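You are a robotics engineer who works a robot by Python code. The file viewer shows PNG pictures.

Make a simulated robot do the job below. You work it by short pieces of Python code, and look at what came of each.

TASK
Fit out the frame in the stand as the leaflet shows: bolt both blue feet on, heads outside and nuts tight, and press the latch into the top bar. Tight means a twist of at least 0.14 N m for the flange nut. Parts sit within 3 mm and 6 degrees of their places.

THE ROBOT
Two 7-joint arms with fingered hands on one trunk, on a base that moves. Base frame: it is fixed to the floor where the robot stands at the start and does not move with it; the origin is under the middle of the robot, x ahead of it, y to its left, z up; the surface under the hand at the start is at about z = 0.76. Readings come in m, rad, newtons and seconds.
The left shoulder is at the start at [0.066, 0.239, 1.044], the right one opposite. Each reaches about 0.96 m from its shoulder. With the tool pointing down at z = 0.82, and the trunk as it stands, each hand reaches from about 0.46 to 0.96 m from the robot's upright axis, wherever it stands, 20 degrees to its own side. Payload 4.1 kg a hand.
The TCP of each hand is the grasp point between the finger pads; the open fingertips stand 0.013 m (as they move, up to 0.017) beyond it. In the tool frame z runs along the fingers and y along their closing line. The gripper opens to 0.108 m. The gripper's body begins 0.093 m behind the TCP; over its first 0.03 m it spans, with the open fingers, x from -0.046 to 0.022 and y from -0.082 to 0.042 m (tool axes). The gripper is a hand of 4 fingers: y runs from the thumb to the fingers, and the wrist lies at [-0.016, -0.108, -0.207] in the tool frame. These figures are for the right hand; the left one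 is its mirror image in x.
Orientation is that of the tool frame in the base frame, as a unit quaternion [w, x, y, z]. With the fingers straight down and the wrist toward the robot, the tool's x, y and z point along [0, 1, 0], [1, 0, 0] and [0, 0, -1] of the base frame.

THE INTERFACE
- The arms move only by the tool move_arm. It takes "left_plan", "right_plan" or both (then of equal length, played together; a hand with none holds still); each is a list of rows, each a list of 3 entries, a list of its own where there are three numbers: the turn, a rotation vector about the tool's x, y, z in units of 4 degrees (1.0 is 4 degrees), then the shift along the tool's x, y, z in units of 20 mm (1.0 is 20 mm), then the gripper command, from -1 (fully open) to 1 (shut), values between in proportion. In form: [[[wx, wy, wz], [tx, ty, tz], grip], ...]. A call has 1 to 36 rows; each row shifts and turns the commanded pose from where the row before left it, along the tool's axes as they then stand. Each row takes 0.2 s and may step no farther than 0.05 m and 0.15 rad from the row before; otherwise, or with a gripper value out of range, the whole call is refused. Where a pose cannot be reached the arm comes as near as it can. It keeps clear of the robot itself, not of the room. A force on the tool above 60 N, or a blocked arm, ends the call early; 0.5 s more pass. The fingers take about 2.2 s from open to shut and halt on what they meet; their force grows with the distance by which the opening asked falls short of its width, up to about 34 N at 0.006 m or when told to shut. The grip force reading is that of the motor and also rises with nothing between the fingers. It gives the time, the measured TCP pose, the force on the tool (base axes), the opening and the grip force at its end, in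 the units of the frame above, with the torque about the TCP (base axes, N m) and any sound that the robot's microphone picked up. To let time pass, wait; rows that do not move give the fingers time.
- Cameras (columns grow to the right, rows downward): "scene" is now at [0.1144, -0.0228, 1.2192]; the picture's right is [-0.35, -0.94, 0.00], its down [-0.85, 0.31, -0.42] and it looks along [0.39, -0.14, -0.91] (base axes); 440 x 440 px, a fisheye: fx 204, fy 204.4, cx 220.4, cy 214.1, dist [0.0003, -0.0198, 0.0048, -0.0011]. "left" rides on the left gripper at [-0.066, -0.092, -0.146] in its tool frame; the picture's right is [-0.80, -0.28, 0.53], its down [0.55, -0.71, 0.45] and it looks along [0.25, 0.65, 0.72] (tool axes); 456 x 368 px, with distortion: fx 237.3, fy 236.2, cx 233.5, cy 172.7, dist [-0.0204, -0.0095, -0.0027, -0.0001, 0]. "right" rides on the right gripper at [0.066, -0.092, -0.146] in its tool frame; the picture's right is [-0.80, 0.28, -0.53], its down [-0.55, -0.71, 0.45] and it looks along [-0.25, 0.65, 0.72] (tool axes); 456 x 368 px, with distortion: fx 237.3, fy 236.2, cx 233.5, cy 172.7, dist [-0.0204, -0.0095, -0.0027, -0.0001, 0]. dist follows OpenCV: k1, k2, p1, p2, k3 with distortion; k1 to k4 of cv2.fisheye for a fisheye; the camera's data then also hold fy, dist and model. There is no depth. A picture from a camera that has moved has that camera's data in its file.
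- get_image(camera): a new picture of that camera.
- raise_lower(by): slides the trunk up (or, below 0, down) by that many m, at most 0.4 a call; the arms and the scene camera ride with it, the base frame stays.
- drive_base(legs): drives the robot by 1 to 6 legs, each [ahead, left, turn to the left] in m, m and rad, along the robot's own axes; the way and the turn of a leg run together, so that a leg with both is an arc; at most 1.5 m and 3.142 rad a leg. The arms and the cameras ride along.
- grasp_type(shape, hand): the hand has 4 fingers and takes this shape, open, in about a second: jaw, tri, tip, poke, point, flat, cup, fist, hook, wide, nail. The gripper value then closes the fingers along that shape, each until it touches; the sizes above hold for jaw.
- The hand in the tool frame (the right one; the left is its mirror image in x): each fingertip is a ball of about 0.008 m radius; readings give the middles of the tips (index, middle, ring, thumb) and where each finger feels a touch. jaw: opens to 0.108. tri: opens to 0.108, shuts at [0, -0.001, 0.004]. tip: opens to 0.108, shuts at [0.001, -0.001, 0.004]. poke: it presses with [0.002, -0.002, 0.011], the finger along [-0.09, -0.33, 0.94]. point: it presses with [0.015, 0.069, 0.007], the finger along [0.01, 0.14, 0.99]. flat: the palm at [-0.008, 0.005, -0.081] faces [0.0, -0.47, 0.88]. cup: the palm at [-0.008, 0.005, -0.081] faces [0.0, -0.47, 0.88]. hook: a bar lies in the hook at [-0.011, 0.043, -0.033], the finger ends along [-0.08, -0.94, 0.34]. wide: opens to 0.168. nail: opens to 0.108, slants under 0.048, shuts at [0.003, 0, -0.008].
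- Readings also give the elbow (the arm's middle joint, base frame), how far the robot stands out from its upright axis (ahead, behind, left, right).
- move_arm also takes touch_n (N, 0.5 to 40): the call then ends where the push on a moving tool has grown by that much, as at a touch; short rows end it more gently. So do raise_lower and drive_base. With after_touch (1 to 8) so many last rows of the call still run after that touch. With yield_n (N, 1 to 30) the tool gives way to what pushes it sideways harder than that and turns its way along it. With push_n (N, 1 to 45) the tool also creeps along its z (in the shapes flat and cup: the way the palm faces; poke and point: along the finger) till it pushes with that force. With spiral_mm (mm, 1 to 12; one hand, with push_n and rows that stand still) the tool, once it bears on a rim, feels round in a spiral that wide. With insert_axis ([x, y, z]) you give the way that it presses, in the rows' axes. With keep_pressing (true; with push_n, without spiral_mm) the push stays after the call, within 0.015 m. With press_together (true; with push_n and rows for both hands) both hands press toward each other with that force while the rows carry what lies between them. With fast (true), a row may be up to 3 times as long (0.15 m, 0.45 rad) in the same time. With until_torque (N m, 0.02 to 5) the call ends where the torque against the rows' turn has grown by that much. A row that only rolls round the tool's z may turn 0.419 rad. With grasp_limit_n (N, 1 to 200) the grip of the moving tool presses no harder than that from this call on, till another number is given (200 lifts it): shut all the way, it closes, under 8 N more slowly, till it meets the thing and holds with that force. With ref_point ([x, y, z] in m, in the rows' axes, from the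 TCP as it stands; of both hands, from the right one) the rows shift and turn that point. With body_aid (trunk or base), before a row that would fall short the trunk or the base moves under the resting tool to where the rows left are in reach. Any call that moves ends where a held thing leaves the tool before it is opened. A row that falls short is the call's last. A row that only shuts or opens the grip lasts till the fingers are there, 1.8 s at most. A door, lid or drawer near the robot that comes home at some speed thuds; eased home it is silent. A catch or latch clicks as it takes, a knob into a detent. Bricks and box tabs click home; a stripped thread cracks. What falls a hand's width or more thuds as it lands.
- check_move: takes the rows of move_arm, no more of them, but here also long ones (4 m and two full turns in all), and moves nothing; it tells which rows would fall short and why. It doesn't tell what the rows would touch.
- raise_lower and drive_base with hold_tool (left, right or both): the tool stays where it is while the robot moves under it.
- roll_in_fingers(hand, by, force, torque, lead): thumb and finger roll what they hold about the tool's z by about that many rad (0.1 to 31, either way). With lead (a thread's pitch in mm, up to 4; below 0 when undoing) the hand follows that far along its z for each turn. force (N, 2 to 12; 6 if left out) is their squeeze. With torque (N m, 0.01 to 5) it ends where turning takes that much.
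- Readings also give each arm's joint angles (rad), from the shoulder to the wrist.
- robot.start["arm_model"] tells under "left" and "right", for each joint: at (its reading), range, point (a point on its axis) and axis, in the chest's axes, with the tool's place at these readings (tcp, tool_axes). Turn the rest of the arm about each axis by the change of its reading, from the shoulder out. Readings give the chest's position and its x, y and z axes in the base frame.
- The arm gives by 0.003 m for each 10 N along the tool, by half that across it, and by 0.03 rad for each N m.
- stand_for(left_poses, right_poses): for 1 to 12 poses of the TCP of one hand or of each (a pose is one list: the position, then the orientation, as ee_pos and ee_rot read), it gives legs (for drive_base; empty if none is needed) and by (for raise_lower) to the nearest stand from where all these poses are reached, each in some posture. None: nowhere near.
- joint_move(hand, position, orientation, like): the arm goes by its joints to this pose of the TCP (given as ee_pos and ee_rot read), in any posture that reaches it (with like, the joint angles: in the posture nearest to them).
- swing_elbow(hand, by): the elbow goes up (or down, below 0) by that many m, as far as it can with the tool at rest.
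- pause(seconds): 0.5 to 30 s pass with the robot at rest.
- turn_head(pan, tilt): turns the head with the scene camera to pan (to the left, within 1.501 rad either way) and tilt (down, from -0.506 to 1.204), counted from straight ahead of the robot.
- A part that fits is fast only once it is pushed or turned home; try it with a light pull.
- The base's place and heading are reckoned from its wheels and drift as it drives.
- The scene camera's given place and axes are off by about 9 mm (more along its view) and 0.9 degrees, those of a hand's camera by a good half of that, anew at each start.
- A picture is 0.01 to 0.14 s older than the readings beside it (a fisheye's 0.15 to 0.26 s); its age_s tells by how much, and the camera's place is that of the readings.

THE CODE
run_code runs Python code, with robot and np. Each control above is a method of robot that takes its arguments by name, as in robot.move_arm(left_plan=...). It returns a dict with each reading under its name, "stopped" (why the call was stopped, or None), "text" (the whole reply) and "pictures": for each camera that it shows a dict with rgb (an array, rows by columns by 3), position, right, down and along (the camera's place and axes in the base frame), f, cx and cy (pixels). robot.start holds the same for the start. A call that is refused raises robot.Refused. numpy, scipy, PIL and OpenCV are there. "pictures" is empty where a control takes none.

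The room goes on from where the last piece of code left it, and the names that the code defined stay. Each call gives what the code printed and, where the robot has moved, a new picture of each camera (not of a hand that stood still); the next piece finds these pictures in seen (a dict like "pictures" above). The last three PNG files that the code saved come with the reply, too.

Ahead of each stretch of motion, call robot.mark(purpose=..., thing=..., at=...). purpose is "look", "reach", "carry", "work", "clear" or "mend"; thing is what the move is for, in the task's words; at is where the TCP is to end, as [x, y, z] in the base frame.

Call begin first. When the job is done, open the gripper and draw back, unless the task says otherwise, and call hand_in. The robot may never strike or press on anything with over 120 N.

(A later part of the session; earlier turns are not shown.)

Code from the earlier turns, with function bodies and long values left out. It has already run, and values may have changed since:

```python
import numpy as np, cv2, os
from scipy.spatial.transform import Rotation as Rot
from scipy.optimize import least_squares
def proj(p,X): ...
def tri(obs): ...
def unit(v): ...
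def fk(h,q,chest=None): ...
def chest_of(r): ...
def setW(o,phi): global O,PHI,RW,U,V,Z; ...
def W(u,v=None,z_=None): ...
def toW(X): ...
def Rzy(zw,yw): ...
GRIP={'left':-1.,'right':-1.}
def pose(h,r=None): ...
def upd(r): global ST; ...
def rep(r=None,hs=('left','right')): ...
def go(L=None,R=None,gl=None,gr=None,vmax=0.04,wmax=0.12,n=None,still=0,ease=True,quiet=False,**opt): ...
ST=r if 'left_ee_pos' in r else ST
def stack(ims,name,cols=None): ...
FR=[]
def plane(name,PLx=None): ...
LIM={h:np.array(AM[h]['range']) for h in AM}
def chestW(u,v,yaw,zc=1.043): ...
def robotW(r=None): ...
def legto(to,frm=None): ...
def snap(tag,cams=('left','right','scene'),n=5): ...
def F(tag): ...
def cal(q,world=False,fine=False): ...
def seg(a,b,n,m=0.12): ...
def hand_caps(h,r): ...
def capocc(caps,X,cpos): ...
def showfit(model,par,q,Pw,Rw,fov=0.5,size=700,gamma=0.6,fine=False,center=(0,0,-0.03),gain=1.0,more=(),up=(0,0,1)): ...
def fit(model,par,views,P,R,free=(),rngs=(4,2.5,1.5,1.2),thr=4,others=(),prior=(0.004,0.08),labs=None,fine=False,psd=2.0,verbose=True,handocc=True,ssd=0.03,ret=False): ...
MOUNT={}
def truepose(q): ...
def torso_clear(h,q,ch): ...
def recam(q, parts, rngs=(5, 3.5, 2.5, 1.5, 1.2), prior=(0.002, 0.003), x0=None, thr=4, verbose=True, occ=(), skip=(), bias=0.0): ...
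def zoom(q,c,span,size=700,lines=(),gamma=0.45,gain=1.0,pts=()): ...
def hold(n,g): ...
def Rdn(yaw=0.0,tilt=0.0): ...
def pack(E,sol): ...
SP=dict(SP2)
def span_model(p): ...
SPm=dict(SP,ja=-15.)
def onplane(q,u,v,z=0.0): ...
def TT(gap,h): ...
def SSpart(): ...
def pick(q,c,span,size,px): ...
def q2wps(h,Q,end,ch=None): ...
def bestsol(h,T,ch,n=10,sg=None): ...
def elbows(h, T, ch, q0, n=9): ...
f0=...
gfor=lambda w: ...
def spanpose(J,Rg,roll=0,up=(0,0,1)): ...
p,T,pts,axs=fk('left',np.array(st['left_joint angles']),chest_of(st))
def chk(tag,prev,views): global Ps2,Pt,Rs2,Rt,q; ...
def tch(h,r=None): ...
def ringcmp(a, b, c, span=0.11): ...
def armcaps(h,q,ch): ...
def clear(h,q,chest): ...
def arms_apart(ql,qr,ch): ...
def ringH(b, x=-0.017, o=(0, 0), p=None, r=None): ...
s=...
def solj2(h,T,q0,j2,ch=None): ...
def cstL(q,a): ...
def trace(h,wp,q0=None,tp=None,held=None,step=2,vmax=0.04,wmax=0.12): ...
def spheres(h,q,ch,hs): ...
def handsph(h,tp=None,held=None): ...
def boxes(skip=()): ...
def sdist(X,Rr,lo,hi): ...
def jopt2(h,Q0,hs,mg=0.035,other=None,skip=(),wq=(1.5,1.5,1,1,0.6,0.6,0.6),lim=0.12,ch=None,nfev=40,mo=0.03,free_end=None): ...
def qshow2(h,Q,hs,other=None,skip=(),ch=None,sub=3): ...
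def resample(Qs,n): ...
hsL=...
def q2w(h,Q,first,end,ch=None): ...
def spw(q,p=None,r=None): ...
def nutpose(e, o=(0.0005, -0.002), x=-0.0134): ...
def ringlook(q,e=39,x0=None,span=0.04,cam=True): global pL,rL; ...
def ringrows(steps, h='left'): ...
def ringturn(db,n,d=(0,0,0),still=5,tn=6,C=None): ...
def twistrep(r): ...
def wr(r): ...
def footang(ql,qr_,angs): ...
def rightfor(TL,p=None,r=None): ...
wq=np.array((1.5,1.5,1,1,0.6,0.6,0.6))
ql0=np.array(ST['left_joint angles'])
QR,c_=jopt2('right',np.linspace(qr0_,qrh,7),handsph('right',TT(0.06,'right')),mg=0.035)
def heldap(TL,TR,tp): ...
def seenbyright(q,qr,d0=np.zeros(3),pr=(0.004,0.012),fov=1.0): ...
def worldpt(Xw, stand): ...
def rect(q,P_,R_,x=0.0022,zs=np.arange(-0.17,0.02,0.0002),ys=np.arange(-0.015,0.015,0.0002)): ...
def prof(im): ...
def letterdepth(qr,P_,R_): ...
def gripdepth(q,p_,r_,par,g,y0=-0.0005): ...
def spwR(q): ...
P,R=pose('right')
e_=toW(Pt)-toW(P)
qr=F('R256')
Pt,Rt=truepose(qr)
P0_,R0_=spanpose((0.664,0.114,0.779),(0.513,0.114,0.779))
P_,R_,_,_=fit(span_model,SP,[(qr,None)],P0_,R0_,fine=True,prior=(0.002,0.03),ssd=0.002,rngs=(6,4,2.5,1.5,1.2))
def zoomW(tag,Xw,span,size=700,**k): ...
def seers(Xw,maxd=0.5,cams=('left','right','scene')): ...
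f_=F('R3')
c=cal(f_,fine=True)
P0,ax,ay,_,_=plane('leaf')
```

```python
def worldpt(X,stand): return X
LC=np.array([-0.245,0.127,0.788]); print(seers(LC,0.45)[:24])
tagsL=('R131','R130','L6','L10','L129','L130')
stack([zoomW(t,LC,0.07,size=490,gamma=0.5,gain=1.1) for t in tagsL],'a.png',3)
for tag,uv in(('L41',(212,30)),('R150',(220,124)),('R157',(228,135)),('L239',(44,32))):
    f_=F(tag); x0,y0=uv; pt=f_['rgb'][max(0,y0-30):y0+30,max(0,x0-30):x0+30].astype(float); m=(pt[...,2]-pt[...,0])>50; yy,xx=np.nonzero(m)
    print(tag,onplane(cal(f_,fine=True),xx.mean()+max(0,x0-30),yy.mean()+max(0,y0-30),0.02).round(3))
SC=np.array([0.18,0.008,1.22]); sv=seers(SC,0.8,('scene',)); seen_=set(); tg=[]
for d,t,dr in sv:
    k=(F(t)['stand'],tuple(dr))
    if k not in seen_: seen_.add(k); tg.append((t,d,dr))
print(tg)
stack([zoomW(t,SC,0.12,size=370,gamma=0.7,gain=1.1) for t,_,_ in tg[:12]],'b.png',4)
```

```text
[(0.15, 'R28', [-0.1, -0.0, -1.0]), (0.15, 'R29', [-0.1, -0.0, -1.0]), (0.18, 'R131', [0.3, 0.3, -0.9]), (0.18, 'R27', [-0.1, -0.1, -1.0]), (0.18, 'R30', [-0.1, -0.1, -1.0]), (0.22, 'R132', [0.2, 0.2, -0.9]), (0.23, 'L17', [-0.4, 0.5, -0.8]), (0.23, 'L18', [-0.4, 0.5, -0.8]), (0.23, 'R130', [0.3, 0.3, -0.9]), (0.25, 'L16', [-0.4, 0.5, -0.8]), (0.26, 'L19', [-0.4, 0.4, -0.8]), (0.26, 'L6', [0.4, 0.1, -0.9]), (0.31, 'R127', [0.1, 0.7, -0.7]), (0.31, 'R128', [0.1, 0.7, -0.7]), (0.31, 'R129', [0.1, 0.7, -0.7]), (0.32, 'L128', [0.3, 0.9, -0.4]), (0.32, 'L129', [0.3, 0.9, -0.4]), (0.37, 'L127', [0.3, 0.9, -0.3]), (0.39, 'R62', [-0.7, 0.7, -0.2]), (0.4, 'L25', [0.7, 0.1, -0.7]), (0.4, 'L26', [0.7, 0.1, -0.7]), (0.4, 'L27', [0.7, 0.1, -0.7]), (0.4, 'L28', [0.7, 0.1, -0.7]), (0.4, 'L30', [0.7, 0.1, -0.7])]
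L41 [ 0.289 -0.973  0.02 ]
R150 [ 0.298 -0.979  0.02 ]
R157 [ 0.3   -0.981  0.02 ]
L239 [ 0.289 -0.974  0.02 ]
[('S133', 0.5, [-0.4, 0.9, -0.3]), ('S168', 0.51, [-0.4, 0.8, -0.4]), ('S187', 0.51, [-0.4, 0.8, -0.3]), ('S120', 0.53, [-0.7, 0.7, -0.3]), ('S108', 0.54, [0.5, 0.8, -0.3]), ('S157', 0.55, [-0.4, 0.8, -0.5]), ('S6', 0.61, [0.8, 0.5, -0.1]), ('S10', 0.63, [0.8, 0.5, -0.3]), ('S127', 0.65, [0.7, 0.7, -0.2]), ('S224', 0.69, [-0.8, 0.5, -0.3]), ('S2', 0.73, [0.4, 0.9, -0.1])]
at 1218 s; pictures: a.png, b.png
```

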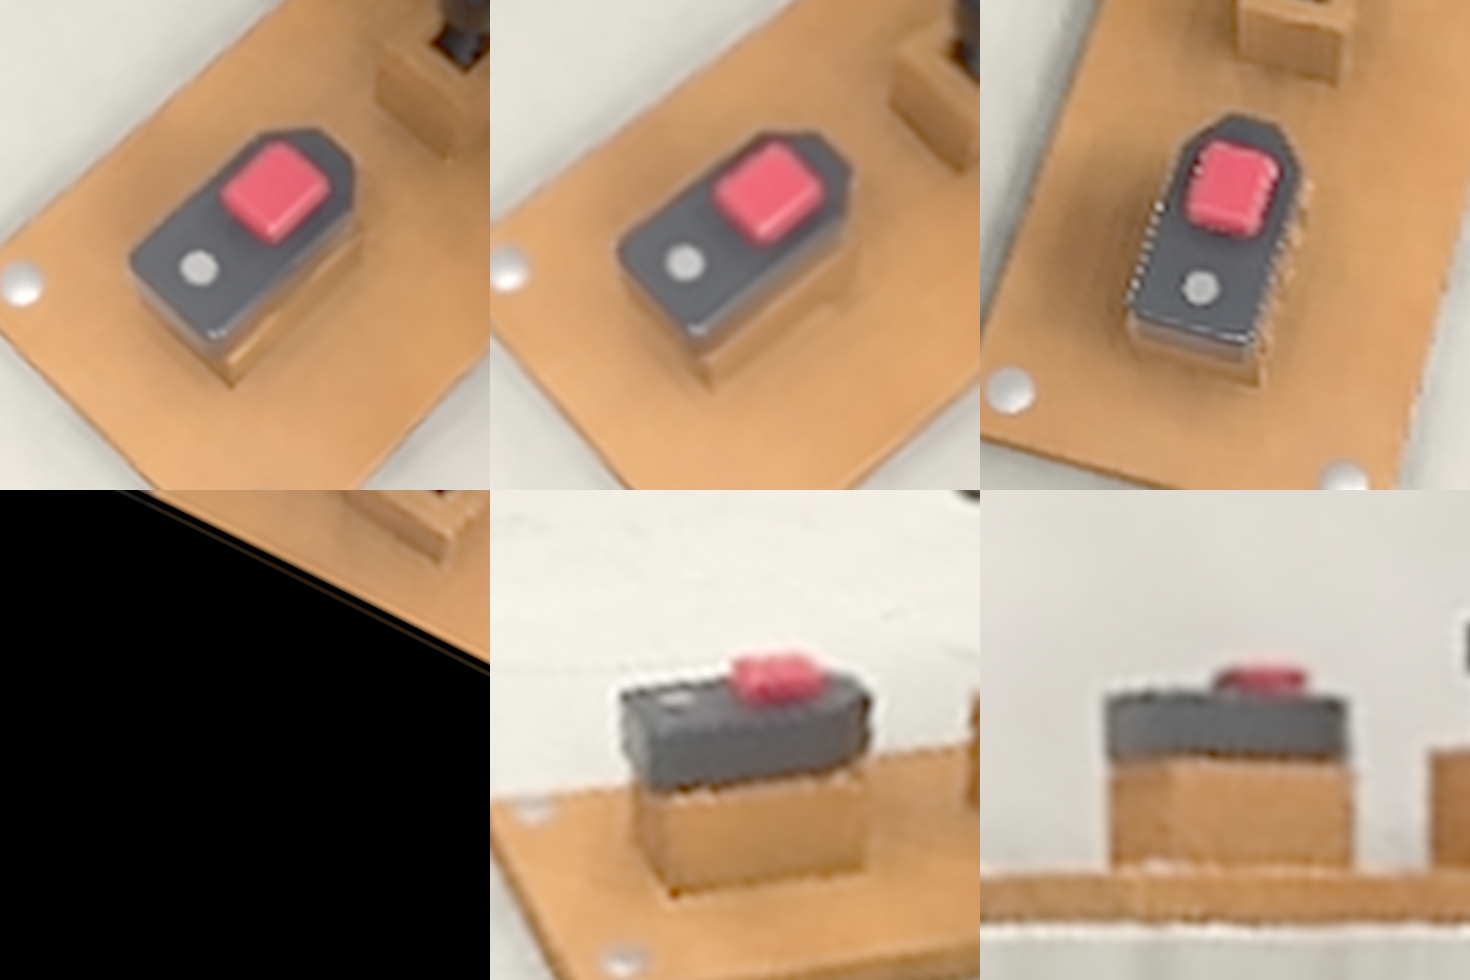

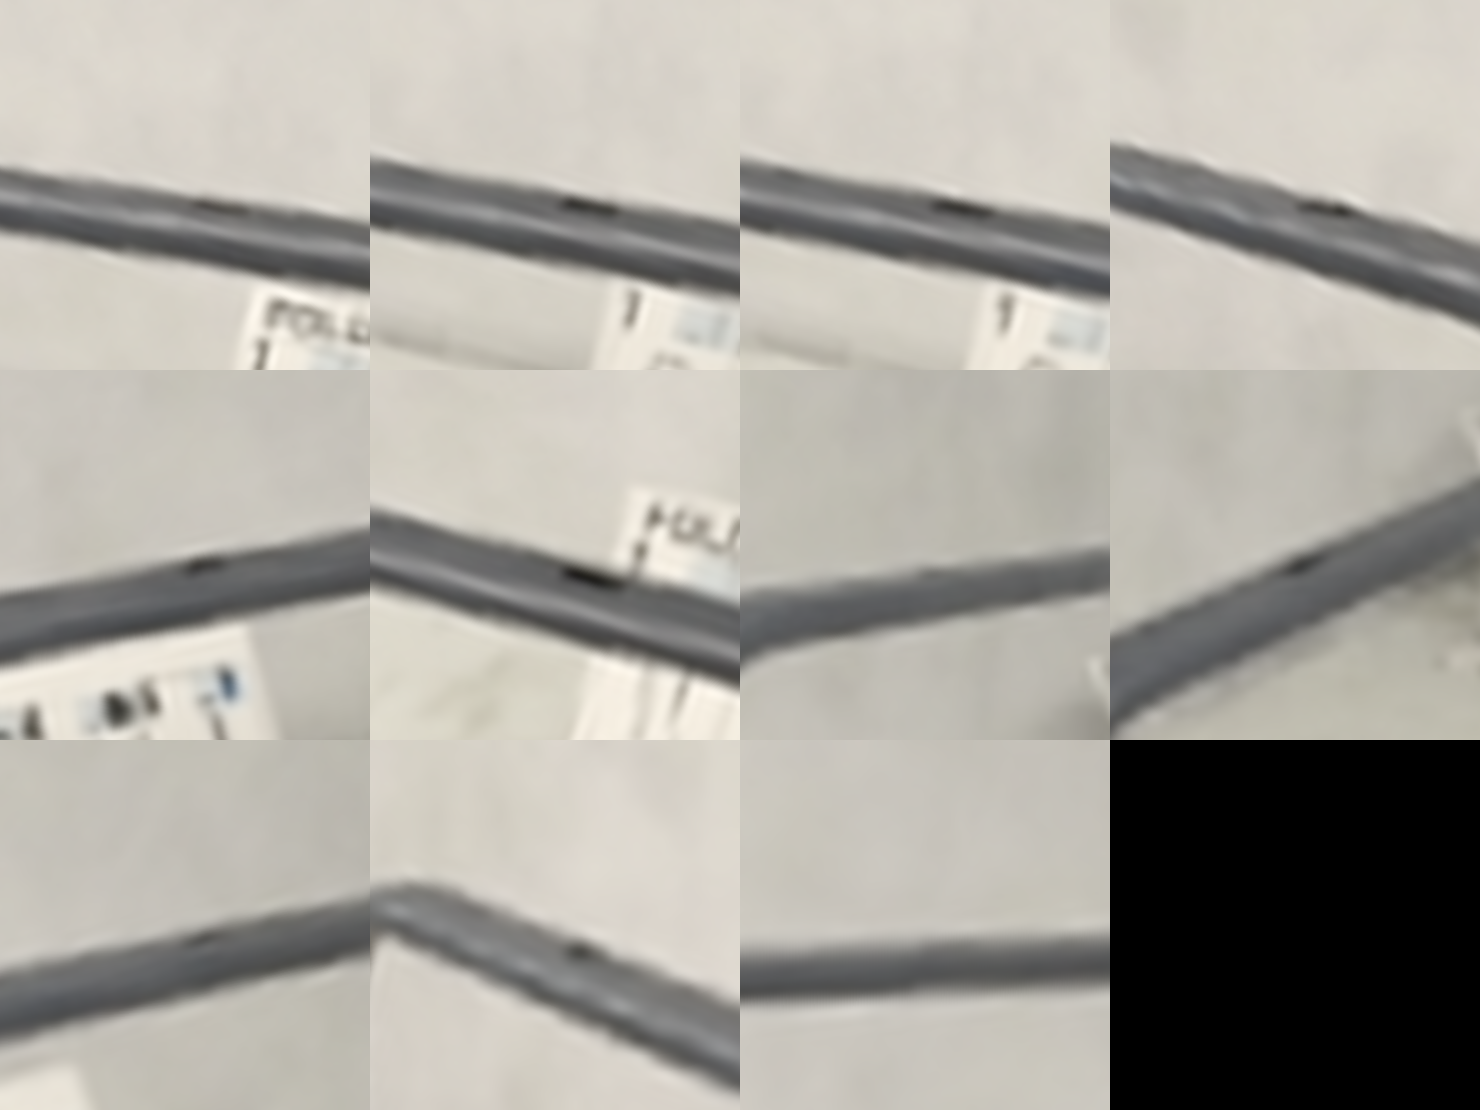

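```python
obs=[pick(F(t),W(SC),0.12,370,px) for t,px in(('S133',(222,206)),('S168',(222,206)),('S120',(217,208)),('S108',(205,195)),('S157',(225,207)),('S10',(190,197)),('S224',(210,210)))]
X,rs=tri(obs); SLOT=toW(X); print(SLOT,rs)
def prism(poly,x0,x1,lab,n=6,bottom=True,top=True,vert=()):
    E=[]
    for i in range(len(poly)):
        a,b=poly[i],poly[(i+1)%len(poly)]; m=max(2,int(np.hypot(a[0]-b[0],a[1]-b[1])/2.5))
        if top: E.append((*seg([x1,*a],[x1,*b],m),lab))
        if bottom: E.append((*seg([x0,*a],[x0,*b],m),lab))
        E.append((*seg([x0,*a],[x1,*a],max(2,int((x1-x0)/2.5))),'side'))
    return E,(list(poly),x0,x1,None)
def latch_model(p):
    # x up, y toward the nose, z across; origin: middle of the head's underside
    a,w,h,c,n=p['a'],p['w'],p['h'],p['c'],p['n']
    E,s1=prism([(-a,-w),(a-c,-w),(a,-n),(a,n),(a-c,w),(-a,w)],0,h,'crease')
    b0,b1,bw=p['b0'],p['b1'],p['bw']; E2,s2=prism([(b0,-bw),(b1,-bw),(b1,bw),(b0,bw)],h,h+p['bh'],'btn'); E+=E2
    an=np.linspace(0,2*np.pi,11)[:-1]; E.append((np.c_[np.full(10,h+0.2),p['d']+p['dr']*np.cos(an),p['dr']*np.sin(an)],np.c_[np.zeros(10),-np.sin(an),np.cos(an)],'crease'))
    sol=[s1,s2]
    if p.get('sh',0)>0:
        E3,s3=prism([(p['s0'],-p['sw']),(p['s1'],-p['sw']),(p['s1'],p['sw']),(p['s0'],p['sw'])],-p['sh'],0,'stem',top=False); E+=E3; sol.append(s3)
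    X,T,lab,sol=pack(E,sol); lab=np.where(lab=='btn','btn',lab); return X,T,lab,sol
LT=dict(a=17.,w=8.,h=10.,c=6.,n=3.5,b0=0.,b1=11.,bw=5.5,bh=3.,d=-9.,dr=2.5)
RLT=np.c_[[0,0,1.],[1.,0,0],[0,1.,0]]
vs=[(F(t),None) for t in('R131','R130','L6','L129','L130','R132')]
print([('e' in v_[0]) for v_ in vs])
Pl0,Rl0=W(-0.245,0.127,0.7825),RW@RLT
Pl1,Rl1,LT1,_=fit(latch_model,LT,vs,Pl0,Rl0,free=('a','w','h','c','n','b0','b1','bw','bh','d','dr'),fine=True,rngs=(4,2.5,1.5,1.2),prior=(0.003,0.03),ssd=0.01,psd=1.5,handocc=False)
print(toW(Pl1),(RW.T@Rl1).round(3))
stack([showfit(latch_model,LT1,q_,Pl1,Rl1,0.06/np.linalg.norm(Pl1-cal(q_)['position']),490,center=(0.004,0,0),fine=True,gamma=0.5) for q_,_ in vs],'a.png',3)
```

```text
[0.191  0.0123 1.213 ] [array([-1.4,  0.1]), array([-1.4, -0.2]), array([1.9, 2. ]), array([1.5, 1.1]), array([-4.4, -2.1]), array([ 1.6, -2. ]), array([4.3, 1. ])]
[True, True, True, True, True, True]
Traceback (most recent call last):
  File "code535", line 26, in <module>
    Pl1,Rl1,LT1,_=fit(latch_model,LT,vs,Pl0,Rl0,free=('a','w','h','c','n','b0','b1','bw','bh','d','dr'),fine=True,rngs=(4,2.5,1.5,1.2),prior=(0.003,0.03),ssd=0.01,psd=1.5,handocc=False)
                  ~~~^^^^^^^^^^^^^^^^^^^^^^^^^^^^^^^^^^^^^^^^^^^^^^^^^^^^^^^^^^^^^^^^^^^^^^^^^^^^^^^^^^^^^^^^^^^^^^^^^^^^^^^^^^^^^^^^^^^^^^^^^^^^^^^^^^^^^^^^^^^^^^^^^^^^^^^^^^^^^^^^^^^^
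  File "code42", line 39, in fit
    s_=least_squares(res,x,x_scale=np.r_[[1e-3]*3,[0.02]*3,np.ones(nf),np.full(nv,0.01)],max_nfev=20); x=s_.x
  File "code42", line 36, in res
    o.append(np.sum((np.atleast_2d(proj(c,(cen+(X[ii]-cen)*(1+x[6+nf+k]))@Rw.T+Pw))-m)*nrm,1)*w/0.3)
                                                ~^^^^
IndexError: index 142 is out of bounds for axis 0 with size 142
at 1218 s; pictures: none, as the robot has not moved
```

```python
def prism(poly,x0,x1,lab,ns,bottom=True,top=True,nv=3):
    E=[]
    for i in range(len(poly)):
        a,b=poly[i],poly[(i+1)%len(poly)]
        if top: E.append((*seg([x1,*a],[x1,*b],ns[i]),lab))
        if bottom: E.append((*seg([x0,*a],[x0,*b],ns[i]),lab))
        E.append((*seg([x0,*a],[x1,*a],nv),'side'))
    return E,(list(poly),x0,x1,None)
def latch_model(p):
    # x up, y toward the nose, z across; origin: middle of the head's underside
    a,w,h,c,n=p['a'],p['w'],p['h'],p['c'],p['n']
    E,s1=prism([(-a,-w),(a-c,-w),(a,-n),(a,n),(a-c,w),(-a,w)],0,h,'crease',(11,3,3,3,11,6))
    b0,b1,bw=p['b0'],p['b1'],p['bw']; E2,s2=prism([(b0,-bw),(b1,-bw),(b1,bw),(b0,bw)],h,h+p['bh'],'btn',(4,4,4,4),nv=2); E+=E2
    an=np.linspace(0,2*np.pi,11)[:-1]; E.append((np.c_[np.full(10,h+0.2),p['d']+p['dr']*np.cos(an),p['dr']*np.sin(an)],np.c_[np.zeros(10),-np.sin(an),np.cos(an)],'crease'))
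    sol=[s1,s2]
    if p.get('sh',0)>0:
        E3,s3=prism([(p['s0'],-p['sw']),(p['s1'],-p['sw']),(p['s1'],p['sw']),(p['s0'],p['sw'])],-p['sh'],0,'stem',(7,4,7,4),top=False,nv=5); E+=E3; sol.append(s3)
    return pack(E,sol)
Pl1,Rl1,LT1,_=fit(latch_model,LT,vs,Pl0,Rl0,free=('a','w','h','c','n','b0','b1','bw','bh','d','dr'),fine=True,rngs=(4,2.5,1.5,1.2),prior=(0.003,0.03),ssd=0.01,psd=1.5,handocc=False)
print(toW(Pl1),(RW.T@Rl1).round(3))
stack([showfit(latch_model,LT1,q_,Pl1,Rl1,0.06/np.linalg.norm(Pl1-cal(q_)['position']),490,center=(0.004,0,0),fine=True,gamma=0.5) for q_,_ in vs],'a.png',3)
```

```text
n [77, 80, 87, 72, 74, 80] rms px 0.28 moved mm [-1.6  0.3  0.5] deg [-0.3 -2.7  0.5] sd [0.09 0.05 0.08] [0.17 0.28 0.27] scale [-0.005  0.002  0.007  0.006 -0.019  0.012] {'a': (14.93, 0.1), 'w': (9.36, 0.06), 'h': (10.98, 0.12), 'c': (1.74, 0.29), 'n': (8.95, 0.11), 'b0': (2.73, 0.22), 'b1': (13.45, 0.15), 'bw': (4.78, 0.09), 'bh': (4.36, 0.15), 'd': (-7.92, 0.12), 'dr': (2.46, 0.05)}
[-0.2466  0.1273  0.783 ] [[ 0.009  1.     0.005]
 [ 0.047 -0.005  0.999]
 [ 0.999 -0.009 -0.047]]
at 1218 s; pictures: a.png
```

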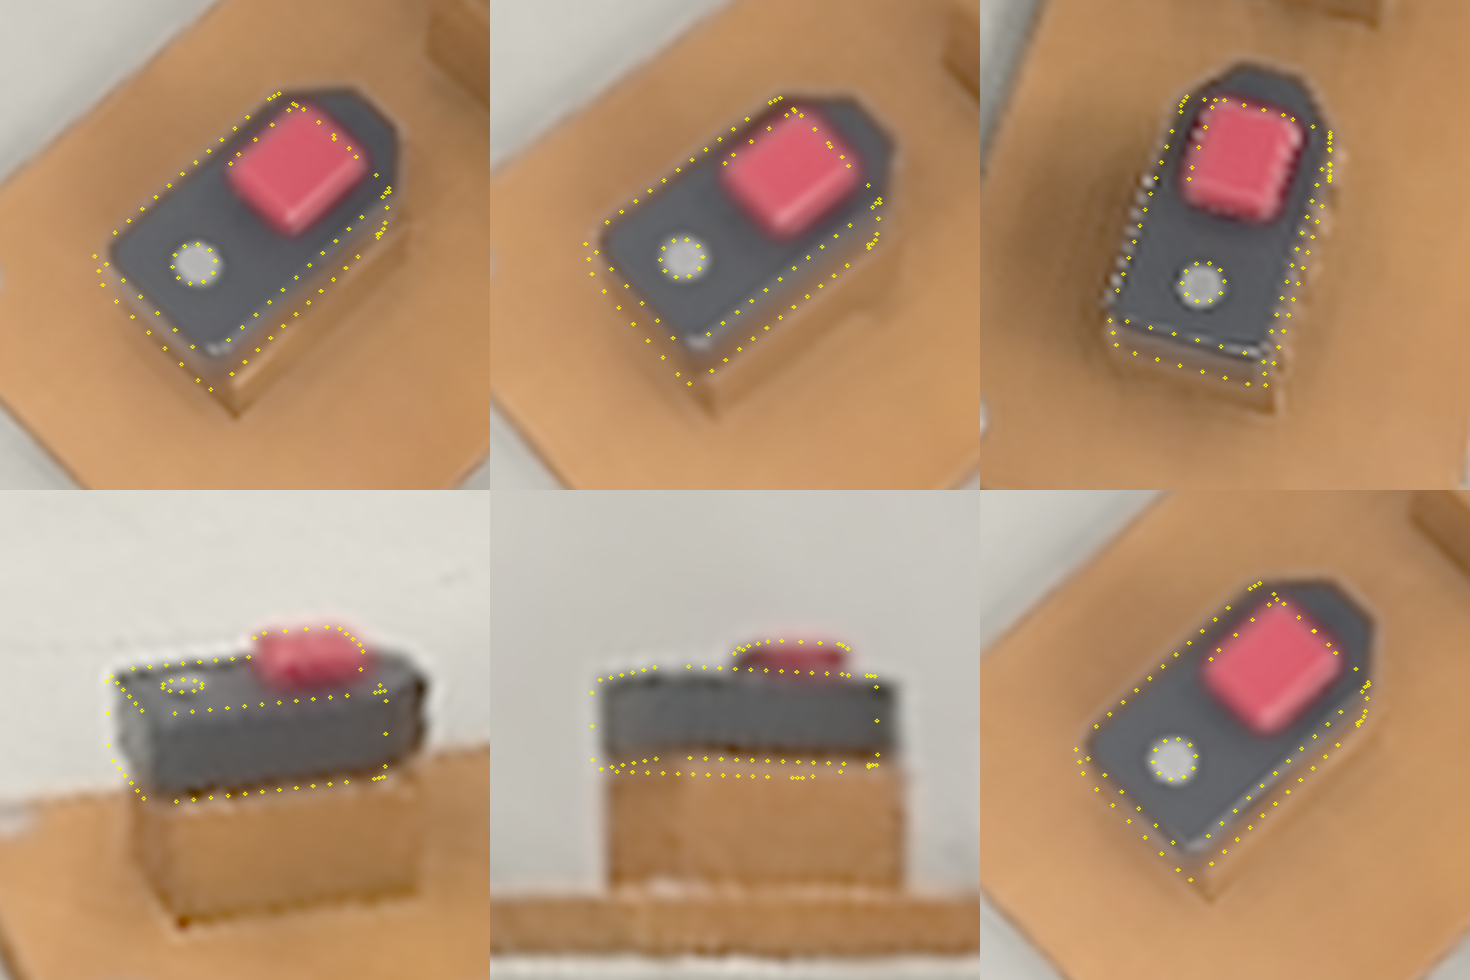

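```python
LT=dict(a=18.5,w=9.,h=10.,c=7.,n=4.,b0=-1.,b1=10.5,bw=5.5,bh=3.5,d=-11.5,dr=2.5)
Pl1,Rl1,LT1,_=fit(latch_model,LT,vs,W(-0.243,0.1275,0.784),Rl0,free=('a','w','h','c','n','b0','b1','bw','bh','d','dr'),fine=True,rngs=(2.5,1.8,1.2,1.0),prior=(0.002,0.006),ssd=0.006,psd=1.0,handocc=False)
print(toW(Pl1),(RW.T@Rl1).round(3))
stack([showfit(latch_model,LT1,q_,Pl1,Rl1,0.06/np.linalg.norm(Pl1-cal(q_)['position']),490,center=(0.004,0,0),fine=True,gamma=0.5) for q_,_ in vs],'a.png',3)
LATCH0=(toW(Pl1),RW.T@Rl1)
Tlp=(W(-0.245,0.1275,0.793),Rdn(0,0)); Tsl=(W(0.19,0.012,1.222),Rdn(0,0)); Tsu=(W(0.19,0.012,1.27),Rdn(0,0))
for (u,v,zc) in((0.05,-0.56,1.25),(0.1,-0.56,1.3),(0.15,-0.56,1.3),(0.15,-0.56,1.38),(0.2,-0.56,1.3),(0.1,-0.5,1.35)):
    ch=chestW(u,v,0,zc); print((u,v,zc),'pick',bestsol('left',Tlp,ch,6),'\n      slot',bestsol('left',Tsl,ch,6),'\n      above',bestsol('left',Tsu,ch,6))
```

```text
n [73, 79, 87, 74, 76, 80] rms px 0.23 moved mm [-0.3 -0.1 -0.4] deg [-0.4 -0.  -0.1] sd [0.06 0.04 0.08] [0.16 0.22 0.2 ] scale [-0.001  0.001  0.001  0.003 -0.003  0.001] {'a': (18.22, 0.08), 'w': (9.75, 0.05), 'h': (10.38, 0.11), 'c': (7.4, 0.19), 'n': (3.94, 0.13), 'b0': (-0.43, 0.23), 'b1': (10.38, 0.12), 'bw': (5.3, 0.07), 'bh': (4.13, 0.14), 'd': (-10.92, 0.11), 'dr': (2.47, 0.05)}
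[-0.2433  0.1274  0.7836] [[-0.002  1.     0.007]
 [ 0.    -0.007  1.   ]
 [ 1.     0.002 -0.   ]]
(0.05, -0.56, 1.25) pick (0.89, 0.093, 'wr-bench', [0.45, 0.61, -0.56, 1.59, 0.36, -1.12, 0.68]) 
      slot (0.35, 0.06, 'wr-top', [1.85, 0.44, -1.26, 1.84, 1.25, -1.66, 1.77]) 
      above (0.49, 0.107, 'wr-top', [2.06, 0.49, -1.38, 1.79, 1.43, -1.52, 1.74])
(0.1, -0.56, 1.3) pick (1.06, 0.093, 'wr-bench', [0.43, 0.67, -0.63, 1.45, 0.42, -0.92, 0.66]) 
      slot (0.49, 0.06, 'wr-top', [2.16, 0.58, -1.78, 2.02, 1.36, -1.17, 1.96]) 
      above (0.27, 0.107, 'wr-top', [1.75, 0.53, -1.18, 1.96, 1.21, -1.74, 1.74])
(0.15, -0.56, 1.3) pick (1.1, 0.093, 'wr-bench', [0.46, 0.81, -0.73, 1.41, 0.54, -0.8, 0.69]) 
      slot (0.51, 0.06, 'wr-top', [1.82, 0.67, -1.31, 1.72, -1.87, 1.5, -1.68]) 
      above (0.43, 0.107, 'wr-top', [1.9, 0.72, -1.39, 2.08, 1.31, -1.51, 1.78])
(0.15, -0.56, 1.38) pick (0.96, 0.093, 'wr-bench', [0.41, 0.56, -0.52, 1.14, 0.46, -0.71, 0.42]) 
      slot (0.3, 0.06, 'wr-top', [1.47, 0.59, -1.28, 2.12, 0.93, -1.71, 1.78]) 
      above (0.38, 0.107, 'wr-top', [1.69, 0.66, -1.37, 2.13, 1.1, -1.59, 1.83])
(0.2, -0.56, 1.3) pick (1.17, 0.093, 'wr-bench', [0.42, 0.78, -0.56, 1.34, 0.62, -0.8, 0.46]) 
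      slot (0.3, 0.06, 'wr-top', [2.0, 0.85, -1.68, 2.21, 1.24, -1.27, 1.87]) 
      above (0.34, 0.107, 'wr-top', [2.41, 0.8, -2.04, 2.17, 1.46, -0.93, 1.84])
(0.1, -0.5, 1.35) pick (0.82, 0.093, 'wr-bench', [0.21, 0.42, -0.29, 1.5, 0.25, -0.97, 0.36]) 
      slot (0.32, 0.06, 'wr-top', [2.55, 0.37, -2.21, 2.19, 1.3, -0.69, 2.36]) 
      above (0.34, 0.107, 'wr-top', [1.91, 0.58, -1.44, 2.17, 1.27, -1.55, 2.03])
at 1218 s; pictures: a.png
```

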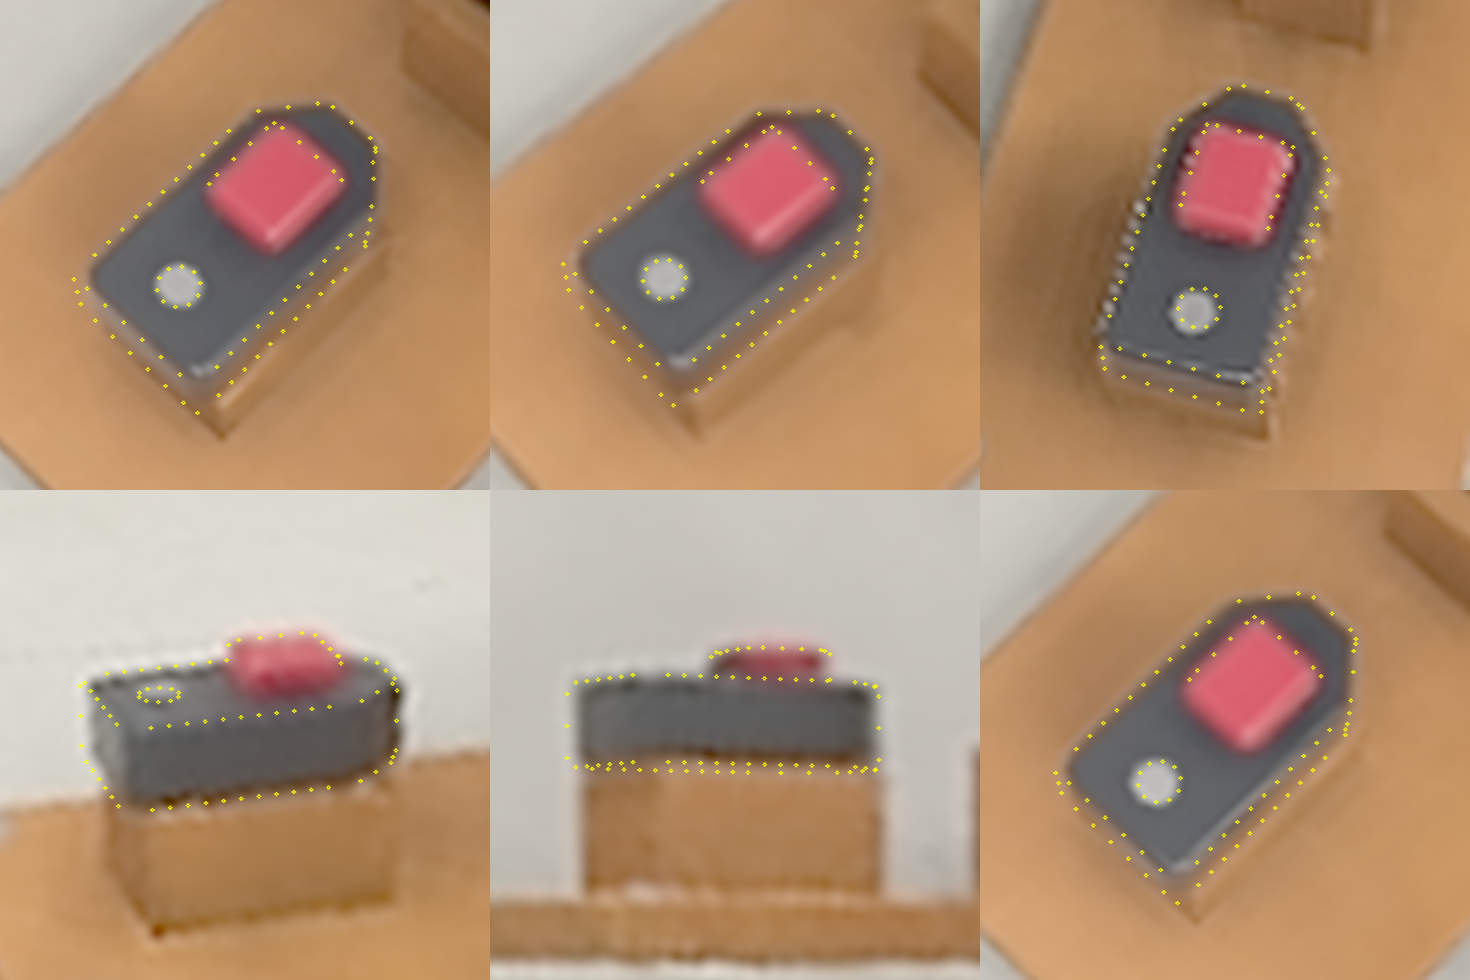

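```python
NEW=(0.08,-0.57,0.0); ch=chestW(*NEW,1.40)
for T in(Tlp,Tsl,Tsu): print([(e[0],e[1],e[3]) for e in elbows('left',T,ch,np.array([0.45,0.6,-0.56,1.3,0.4,-0.9,0.6]) if T is Tlp else np.array([1.6,0.6,-1.3,2.0,1.1,-1.6,1.8]),9)][3:8])
Rview=Rzy((-0.94,0,-0.34),(0,1,0)); Tview=(W(0.33,-0.125,1.14),Rview); print('right view',bestsol('right',Tview,ch,10))
robot.mark(purpose='clear',thing='spanner',at=(pose('right')[0]+[0,0,0.217]).tolist())
r=upd(robot.move_arm(right_plan=hold(1,gfor(0.016))+hold(2,gfor(0.026)))); GRIP['right']=gfor(0.026); print(r['stopped'],r['right_finger_gap'],r.get('right_touch'))
if r['right_finger_gap']>0.022 and not r.get('right_touch'):
    r=upd(robot.raise_lower(by=1.40-ST['chest position'][2])); rep(r); print(ST['chest position'],ST['trunk travel left (down, up)'])
    snap('257',cams=('right','scene'),n=5); qr=F('R257')
    recam(qr,SSpart(),rngs=(5,3.5,2.5,1.5,1.2),prior=(0.003,0.004),x0=F('R256')['e'])
    P_,R_,_,_=fit(span_model,SP,[(qr,None)],P0_,R0_,fine=True,prior=(0.002,0.02),ssd=0.002,rngs=(4,2.5,1.5,1.2)); print(toW(P_),toW(P_+R_@[0,0,-0.151]))
    stack([zoom(qr,W(0.6,0.13,0.778),0.24,size=900,gamma=0.7)],'a.png')
```

```text
[([0.43, 0.4, -0.48, 1.07, 0.29, -0.72, 0.46], 0.093, 0.23), ([0.53, 0.6, -0.93, 1.09, 0.36, -0.6, 0.87], 0.093, 0.28)]
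[]
[]
right view (0.57, 0.103, 'wr-top', [-0.21, 0.66, 0.16, 1.94, 1.77, -0.96, 0.23])
None 0.0245 None
t 1222.9 stopped: None
  left W [ 0.5202 -0.169   1.2034] z [0.904 0.427 0.   ] y [ 0.179 -0.38   0.907] F [-0.9  0.1  0.1] T [-0.02 -0.03  0.02] gap 0.0227 gf 0.1 q [-0.229, 1.192, -0.595, 2.063, 0.103, 1.281, 0.208]
  right W [0.6287 0.1161 1.0004] z [-0.004  0.    -1.   ] y [-0.003  1.     0.   ] F [-0.3  0.5  0.4] T [-0.   -0.01 -0.02] gap 0.0246 gf 0.1 q [0.876, 0.122, -1.168, 1.532, 0.206, -1.58, 1.435]
[1.209, 0.4647, 1.3984] [-0.907, 0.033]
n 152 rms 0.25 TCP err W mm [ 1.2 -0.  -2.4] rot mrad [-0.8  3.8 -5.1]
n [210] rms px 0.3 moved mm [-0.1  1.1 -0. ] deg [ 0.6 -0.3  2.3] sd [0.18 0.28 1.06] [0.18 0.83 0.86] scale [-0.] {}
[0.6639 0.1151 0.779 ] [0.5129 0.1136 0.7798]
at 1223 s; pictures: scene, right, left, a.png
```

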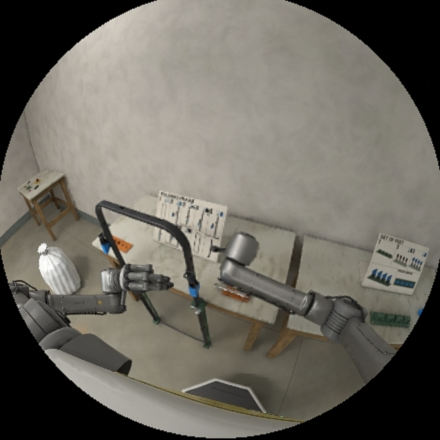

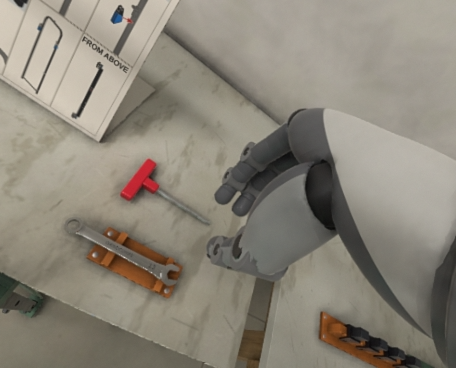

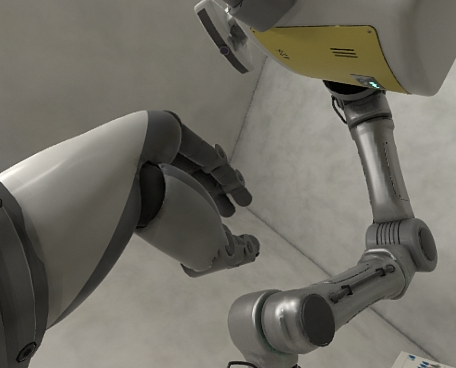

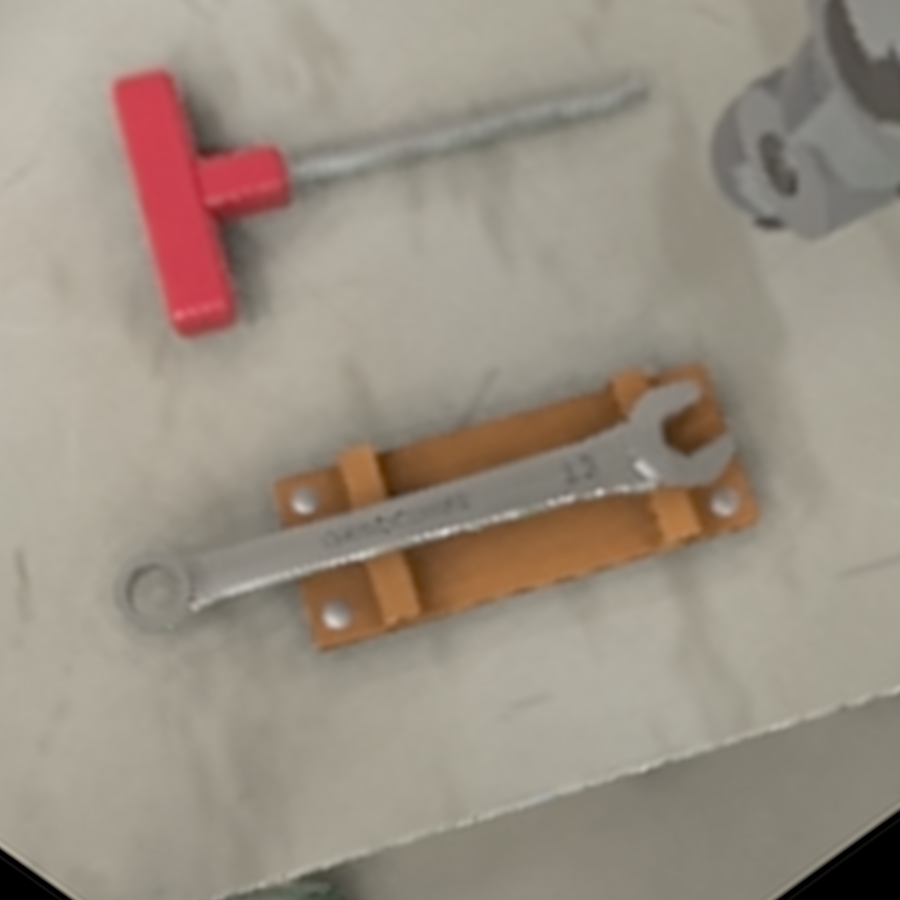

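```python
def family(h,T,ch,q0,j=2,vals=np.arange(-2.2,0.01,0.3)):
    for v_ in vals:
        def f(x):
            p,Tm,pts,_=fk(h,x,ch); return np.r_[(p-T[0])*1000,Rot.from_matrix(T[1]@Tm.T).as_rotvec()*300,(x[j]-v_)*20]
        s=least_squares(f,np.clip(np.array(q0,float),LIM[h][:,0]+0.06,LIM[h][:,1]-0.06),bounds=(LIM[h][:,0]+0.05,LIM[h][:,1]-0.05),max_nfev=60)
        if s.cost<0.5: c=clear(h,s.x,ch); print('   ',s.x.round(2),c[:3],round(torso_clear(h,s.x,ch),2))
for NEW in((0.08,-0.57,0.0),(0.0,-0.58,0.0)):
    ch=chestW(*NEW,1.40); print(NEW); family('left',Tsl,ch,[1.6,0.6,-1.3,2.0,1.1,-1.6,1.8]); print('  pick',bestsol('left',Tlp,ch,6))
ch=chest_of(ST); qv,_=solj2('right',Tview,[-0.21,0.66,0.16,1.94,1.77,-0.96,0.23],0.5,chestW(0.08,-0.57,0,1.40)); print(qv.round(2))
pv,Tv,_,_=fk('right',qv,ch); print(toW(pv)); Qs=trace('right',[(pv,Tv)],tp=TT(0.026,'right'),step=3)
```

```text
(0.08, -0.57, 0.0)
    [ 2.32  0.31 -2.2   1.96  1.25 -0.74  2.26] (0.06, 'wr-top', array([-0.05, -0.2 ,  1.67])) 0.21
    [ 2.05  0.44 -1.9   1.97  1.17 -1.1   2.11] (0.06, 'wr-top', array([-0.12, -0.14,  1.6 ])) 0.24
    [ 1.77  0.47 -1.6   1.96  1.05 -1.41  1.97] (0.06, 'wr-top', array([-0.16, -0.11,  1.51])) 0.25
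    [ 1.48  0.4  -1.3   1.93  0.88 -1.71  1.78] (0.06, 'wr-top', array([-0.17, -0.1 ,  1.4 ])) 0.25
    [ 1.21  0.22 -1.01  1.88  0.59 -1.96  1.5 ] (0.06, 'wr-top', array([-0.13, -0.12,  1.28])) 0.25
  pick (0.94, 0.093, 'wr-bench', [0.49, 0.54, -0.77, 1.09, 0.35, -0.65, 0.72])
(0.0, -0.58, 0.0)
    [ 2.39  0.09 -2.2   1.72  1.53 -0.67  2.12] (0.06, 'wr-top', array([-0.05, -0.23,  1.65])) 0.18
    [ 2.11  0.23 -1.9   1.72  1.32 -1.05  2.05] (0.06, 'wr-top', array([-0.12, -0.16,  1.59])) 0.23
    [ 1.83  0.26 -1.6   1.71  1.12 -1.38  1.93] (0.06, 'wr-top', array([-0.16, -0.12,  1.51])) 0.25
    [ 1.54  0.2  -1.3   1.68  0.88 -1.68  1.74] (0.06, 'wr-top', array([-0.17, -0.11,  1.4 ])) 0.25
    [ 1.27  0.01 -1.    1.61  0.52 -1.91  1.44] (0.06, 'wr-top', array([-0.13, -0.14,  1.29])) 0.23
  pick (0.79, 0.093, 'wr-bench', [0.51, 0.39, -0.73, 1.05, 0.21, -0.73, 0.77])
[-0.21  0.5   0.28  2.34  1.49 -1.13  0.67]
[ 0.9987 -0.0348  1.1376]
0 [0.643 0.11  1.006] [ 0.84  0.17 -1.15  1.61  0.2  -1.57  1.44] 0.0 (0.132, 'wr-postR') (0.086, 'cam-postR') 0.21
3 [0.734 0.073 1.039] [ 0.6   0.46 -0.99  2.04  0.22 -1.42  1.46] 0.0 (0.245, 'wr-postR') (0.2292, 'cam-postR') 0.22
6 [0.83  0.034 1.075] [ 0.32  0.75 -0.75  2.3   0.38 -1.08  1.45] 0.0 (0.353, 'wr-bench') (0.2956, 'f3-bench') 0.24
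9 [ 0.925 -0.005  1.11 ] [ 0.01  1.06 -0.5   2.38  0.72 -0.54  1.37] 0.0 (0.368, 'wr-bench') (0.331, 'f3-bench') 0.27
12 [ 0.999 -0.035  1.138] [-0.01  1.52 -0.71  2.33  1.1   0.18  1.26] 0.0 (0.377, 'wr-bench') (0.3571, 'f4-bench') 0.28
at 1223 s; pictures: none, as the robot has not moved
```

```python
NEW=(0.06,-0.575,0.0); chN=chestW(*NEW,1.40); qr0_=np.array(ST['right_joint angles']); hsR=handsph('right',TT(0.026,'right')); lo_,hi_,ks=boxes()
pm,Cm=MOUNT['right']; tgt=W(SLOT+[0,0,0.008])
def fv(x,wv=1.0):
    X,Rr,p,T,Wr=spheres('right',x,chN,hsR); c=p+T@pm; d=T.T@(tgt-c); L=np.linalg.norm(d); dw=RW.T@(tgt-c)/L
    front=(toW(X)[:,1]+Rr).max()
    return np.r_[(x-qr0_)*wq*0.3,(d/L-unit(np.array([0.12,0.6,0.78])))*4*wv,max(0,L-0.33)*12*wv,dw[2]*4*wv,max(0,0.55-dw[1])*6*wv,max(0,front+0.085)*60,max(0,x[3]-2.25)*5]
s=least_squares(fv,qv,bounds=(LIM['right'][:,0]+0.2,LIM['right'][:,1]-0.2)); qv=s.x; p,T,_,_=fk('right',qv,chN); c=p+T@pm; print(qv.round(2),toW(p),(RW.T@T).round(2),'cam',toW(c),np.linalg.norm(tgt-c),(T.T@unit(tgt-c)).round(2),RW.T@unit(tgt-c))
ch=chest_of(ST); QR,_=jopt2('right',np.linspace(qr0_,qv,7),hsR); qshow2('right',QR,hsR)
ql0=np.array(ST['left_joint angles']); hsL=handsph('left',TT(0.023,'left'))
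f0=robotW(); l=legto(NEW); print(f0,l)
for s_ in np.linspace(0,1,12):
    c2=chestW(*(f0+(np.array(NEW)-f0)*s_),1.40); o=[]
    for h,q_,hs in(('left',ql0,hsL),('right',qv,hsR)):
        X,Rr,p,T,_=spheres(h,q_,c2,hs); d=sdist(X,Rr,lo_,hi_); o+=[round(float(d.min()),3),ks[d.min(0).argmin()]]
    print(round(s_,2),o)
```

```text
Traceback (most recent call last):
  File "code540", line 7, in <module>
    s=least_squares(fv,qv,bounds=(LIM['right'][:,0]+0.2,LIM['right'][:,1]-0.2)); qv=s.x; p,T,_,_=fk('right',qv,chN); c=p+T@pm; print(qv.round(2),toW(p),(RW.T@T).round(2),'cam',toW(c),np.linalg.norm(tgt-c),(T.T@unit(tgt-c)).round(2),RW.T@unit(tgt-c))
ValueError: Initial guess is outside of provided bounds
at 1223 s; pictures: none, as the robot has not moved
```

```python
s=least_squares(fv,np.clip(qv,LIM['right'][:,0]+0.25,LIM['right'][:,1]-0.25),bounds=(LIM['right'][:,0]+0.2,LIM['right'][:,1]-0.2)); qv=s.x; p,T,_,_=fk('right',qv,chN); c=p+T@pm; print(qv.round(2),toW(p),(RW.T@T).round(2),'cam',toW(c),np.linalg.norm(tgt-c),(T.T@unit(tgt-c)).round(2),RW.T@unit(tgt-c))
ch=chest_of(ST); QR,_=jopt2('right',np.linspace(qr0_,qv,7),hsR); qshow2('right',QR,hsR)
ql0=np.array(ST['left_joint angles']); hsL=handsph('left',TT(0.023,'left'))
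f0=robotW(); l=legto(NEW); print(f0,l)
for s_ in np.linspace(0,1,12):
    c2=chestW(*(f0+(np.array(NEW)-f0)*s_),1.40); o=[]
    for h,q_,hs in(('left',ql0,hsL),('right',qv,hsR)):
        X,Rr,p,T,_=spheres(h,q_,c2,hs); d=sdist(X,Rr,lo_,hi_); o+=[round(float(d.min()),3),ks[d.min(0).argmin()]]
    print(round(s_,2),o)
```

```text
[-0.11  0.16  0.49  2.26  1.68 -1.53  1.42] [ 0.2892 -0.1374  1.1696] [[ 0.26 -0.23 -0.94]
 [ 0.63  0.77 -0.01]
 [ 0.73 -0.59  0.34]] cam [ 0.4679 -0.168   1.2196] 0.33039684632183947 [0.13 0.61 0.78] [-0.838   0.5456  0.0042]
[ 0.88  0.12 -1.17  1.53  0.21 -1.58  1.44] [0.63  0.114 1.001] z [-0.  0. -1.] wrist [0.65 0.01 1.21] (0.065, '52-postR') 
[ 0.72  0.18 -0.84  1.69  0.44 -1.63  1.42] [0.671 0.096 1.016] z [-0.31 -0.28 -0.91] wrist [0.74 0.05 1.24] (0.156, '51-postR') 
[ 0.54  0.21 -0.53  1.84  0.69 -1.66  1.41] [0.72  0.077 1.039] z [-0.6  -0.42 -0.68] wrist [0.85 0.07 1.23] (0.223, '46-lugR') 
[ 0.37  0.22 -0.24  1.97  0.94 -1.67  1.4 ] [0.776 0.054 1.067] z [-0.82 -0.42 -0.4 ] wrist [0.96 0.05 1.21] (0.269, '29-bench') 
[ 0.2   0.21  0.02  2.08  1.19 -1.64  1.4 ] [0.839 0.028 1.098] z [-0.93 -0.34 -0.11] wrist [1.06 0.01 1.19] (0.285, '34-bench') 
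[ 0.04  0.19  0.26  2.18  1.44 -1.59  1.41] [ 0.906 -0.004  1.132] z [-0.97 -0.21  0.14] wrist [ 1.13 -0.05  1.16] (0.301, '34-bench') 
[-0.11  0.16  0.49  2.26  1.68 -1.53  1.42] [ 0.978 -0.043  1.167] z [-0.94 -0.06  0.34] wrist [ 1.2  -0.12  1.15] (0.328, '47-bench') 
[ 0.7745 -0.4966  0.0571] [-0.057948302471334895, 0.7165626406543739, -0.05707709118486459]
0.0 [0.144, 'top', 0.33, 'bench']
0.09 [0.149, 'top', 0.332, 'bench']
0.18 [0.154, 'top', 0.334, 'bench']
0.27 [0.159, 'top', 0.301, 'postR']
0.36 [0.164, 'tubeL', 0.241, 'postR']
0.45 [0.163, 'footL', 0.184, 'postR']
0.55 [0.169, 'footL', 0.13, 'postR']
0.64 [0.187, 'top', 0.086, 'postR']
0.73 [0.193, 'top', 0.056, 'postR']
0.82 [0.204, 'top', 0.064, 'postR']
0.91 [0.232, 'top', 0.08, 'postR']
1.0 [0.27, 'postL', 0.09, 'top']
at 1223 s; pictures: none, as the robot has not moved
```

```python
p,T,_,_=fk('right',qv,ch); wr_=q2wps('right',QR,(p,T))
robot.mark(purpose='clear',thing='spanner',at=p.tolist())
go(R=wr_,wmax=0.135,vmax=0.045)
qn=np.array(ST['right_joint angles']); ok=not ST['stopped']; f0=robotW(); dmin=9
for s_ in np.linspace(0,1,12):
    c2=chestW(*(f0+(np.array(NEW)-f0)*s_),ST['chest position'][2]); X,Rr,_,_,_=spheres('right',qn,c2,hsR); dmin=min(dmin,sdist(X,Rr,lo_,hi_).min())
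print(dmin)
if ok and dmin>0.04:
    robot.mark(purpose='reach',thing='latch',at=Tlp[0].tolist())
    r=upd(robot.drive_base(legs=[legto(NEW)])); rep(r); print(robotW())
    r=upd(robot.turn_head(pan=0.1,tilt=0.75)); print(r['stopped'])
```

```text
t 1227.6 stopped: None
  right W [ 0.9795 -0.0441  1.1695] z [-0.939 -0.063  0.337] y [-0.264  0.76  -0.594] F [-0.5 -0.5 -0.5] T [-0.02 -0.03  0.01] gap 0.0246 gf 0.0 q [-0.206, 0.429, 0.304, 2.255, 1.787, -1.213, 1.372]
  * right joints allow a turn about the tool's z of [2.443, -2.967]
0.05747960022644466
t 1231.8 stopped: None
  left W [-0.1603 -0.2423  1.2036] z [ 0.918  0.397 -0.001] y [ 0.168 -0.386  0.907] F [-0.3 -0.4  0.1] T [0.01 0.02 0.  ] gap 0.0227 gf 0.0 q [-0.225, 1.19, -0.597, 2.054, 0.105, 1.286, 0.209]
  right W [ 0.3055 -0.1339  1.1682] z [-0.939 -0.024  0.342] y [-0.237  0.767 -0.596] F [-0.2 -0.3  0.4] T [ 0.03  0.05 -0.03] gap 0.0246 gf 0.0 q [-0.206, 0.429, 0.305, 2.253, 1.791, -1.215, 1.372]
[ 0.0853 -0.5776  0.0201]
None
at 1233 s; pictures: scene, right, left
```

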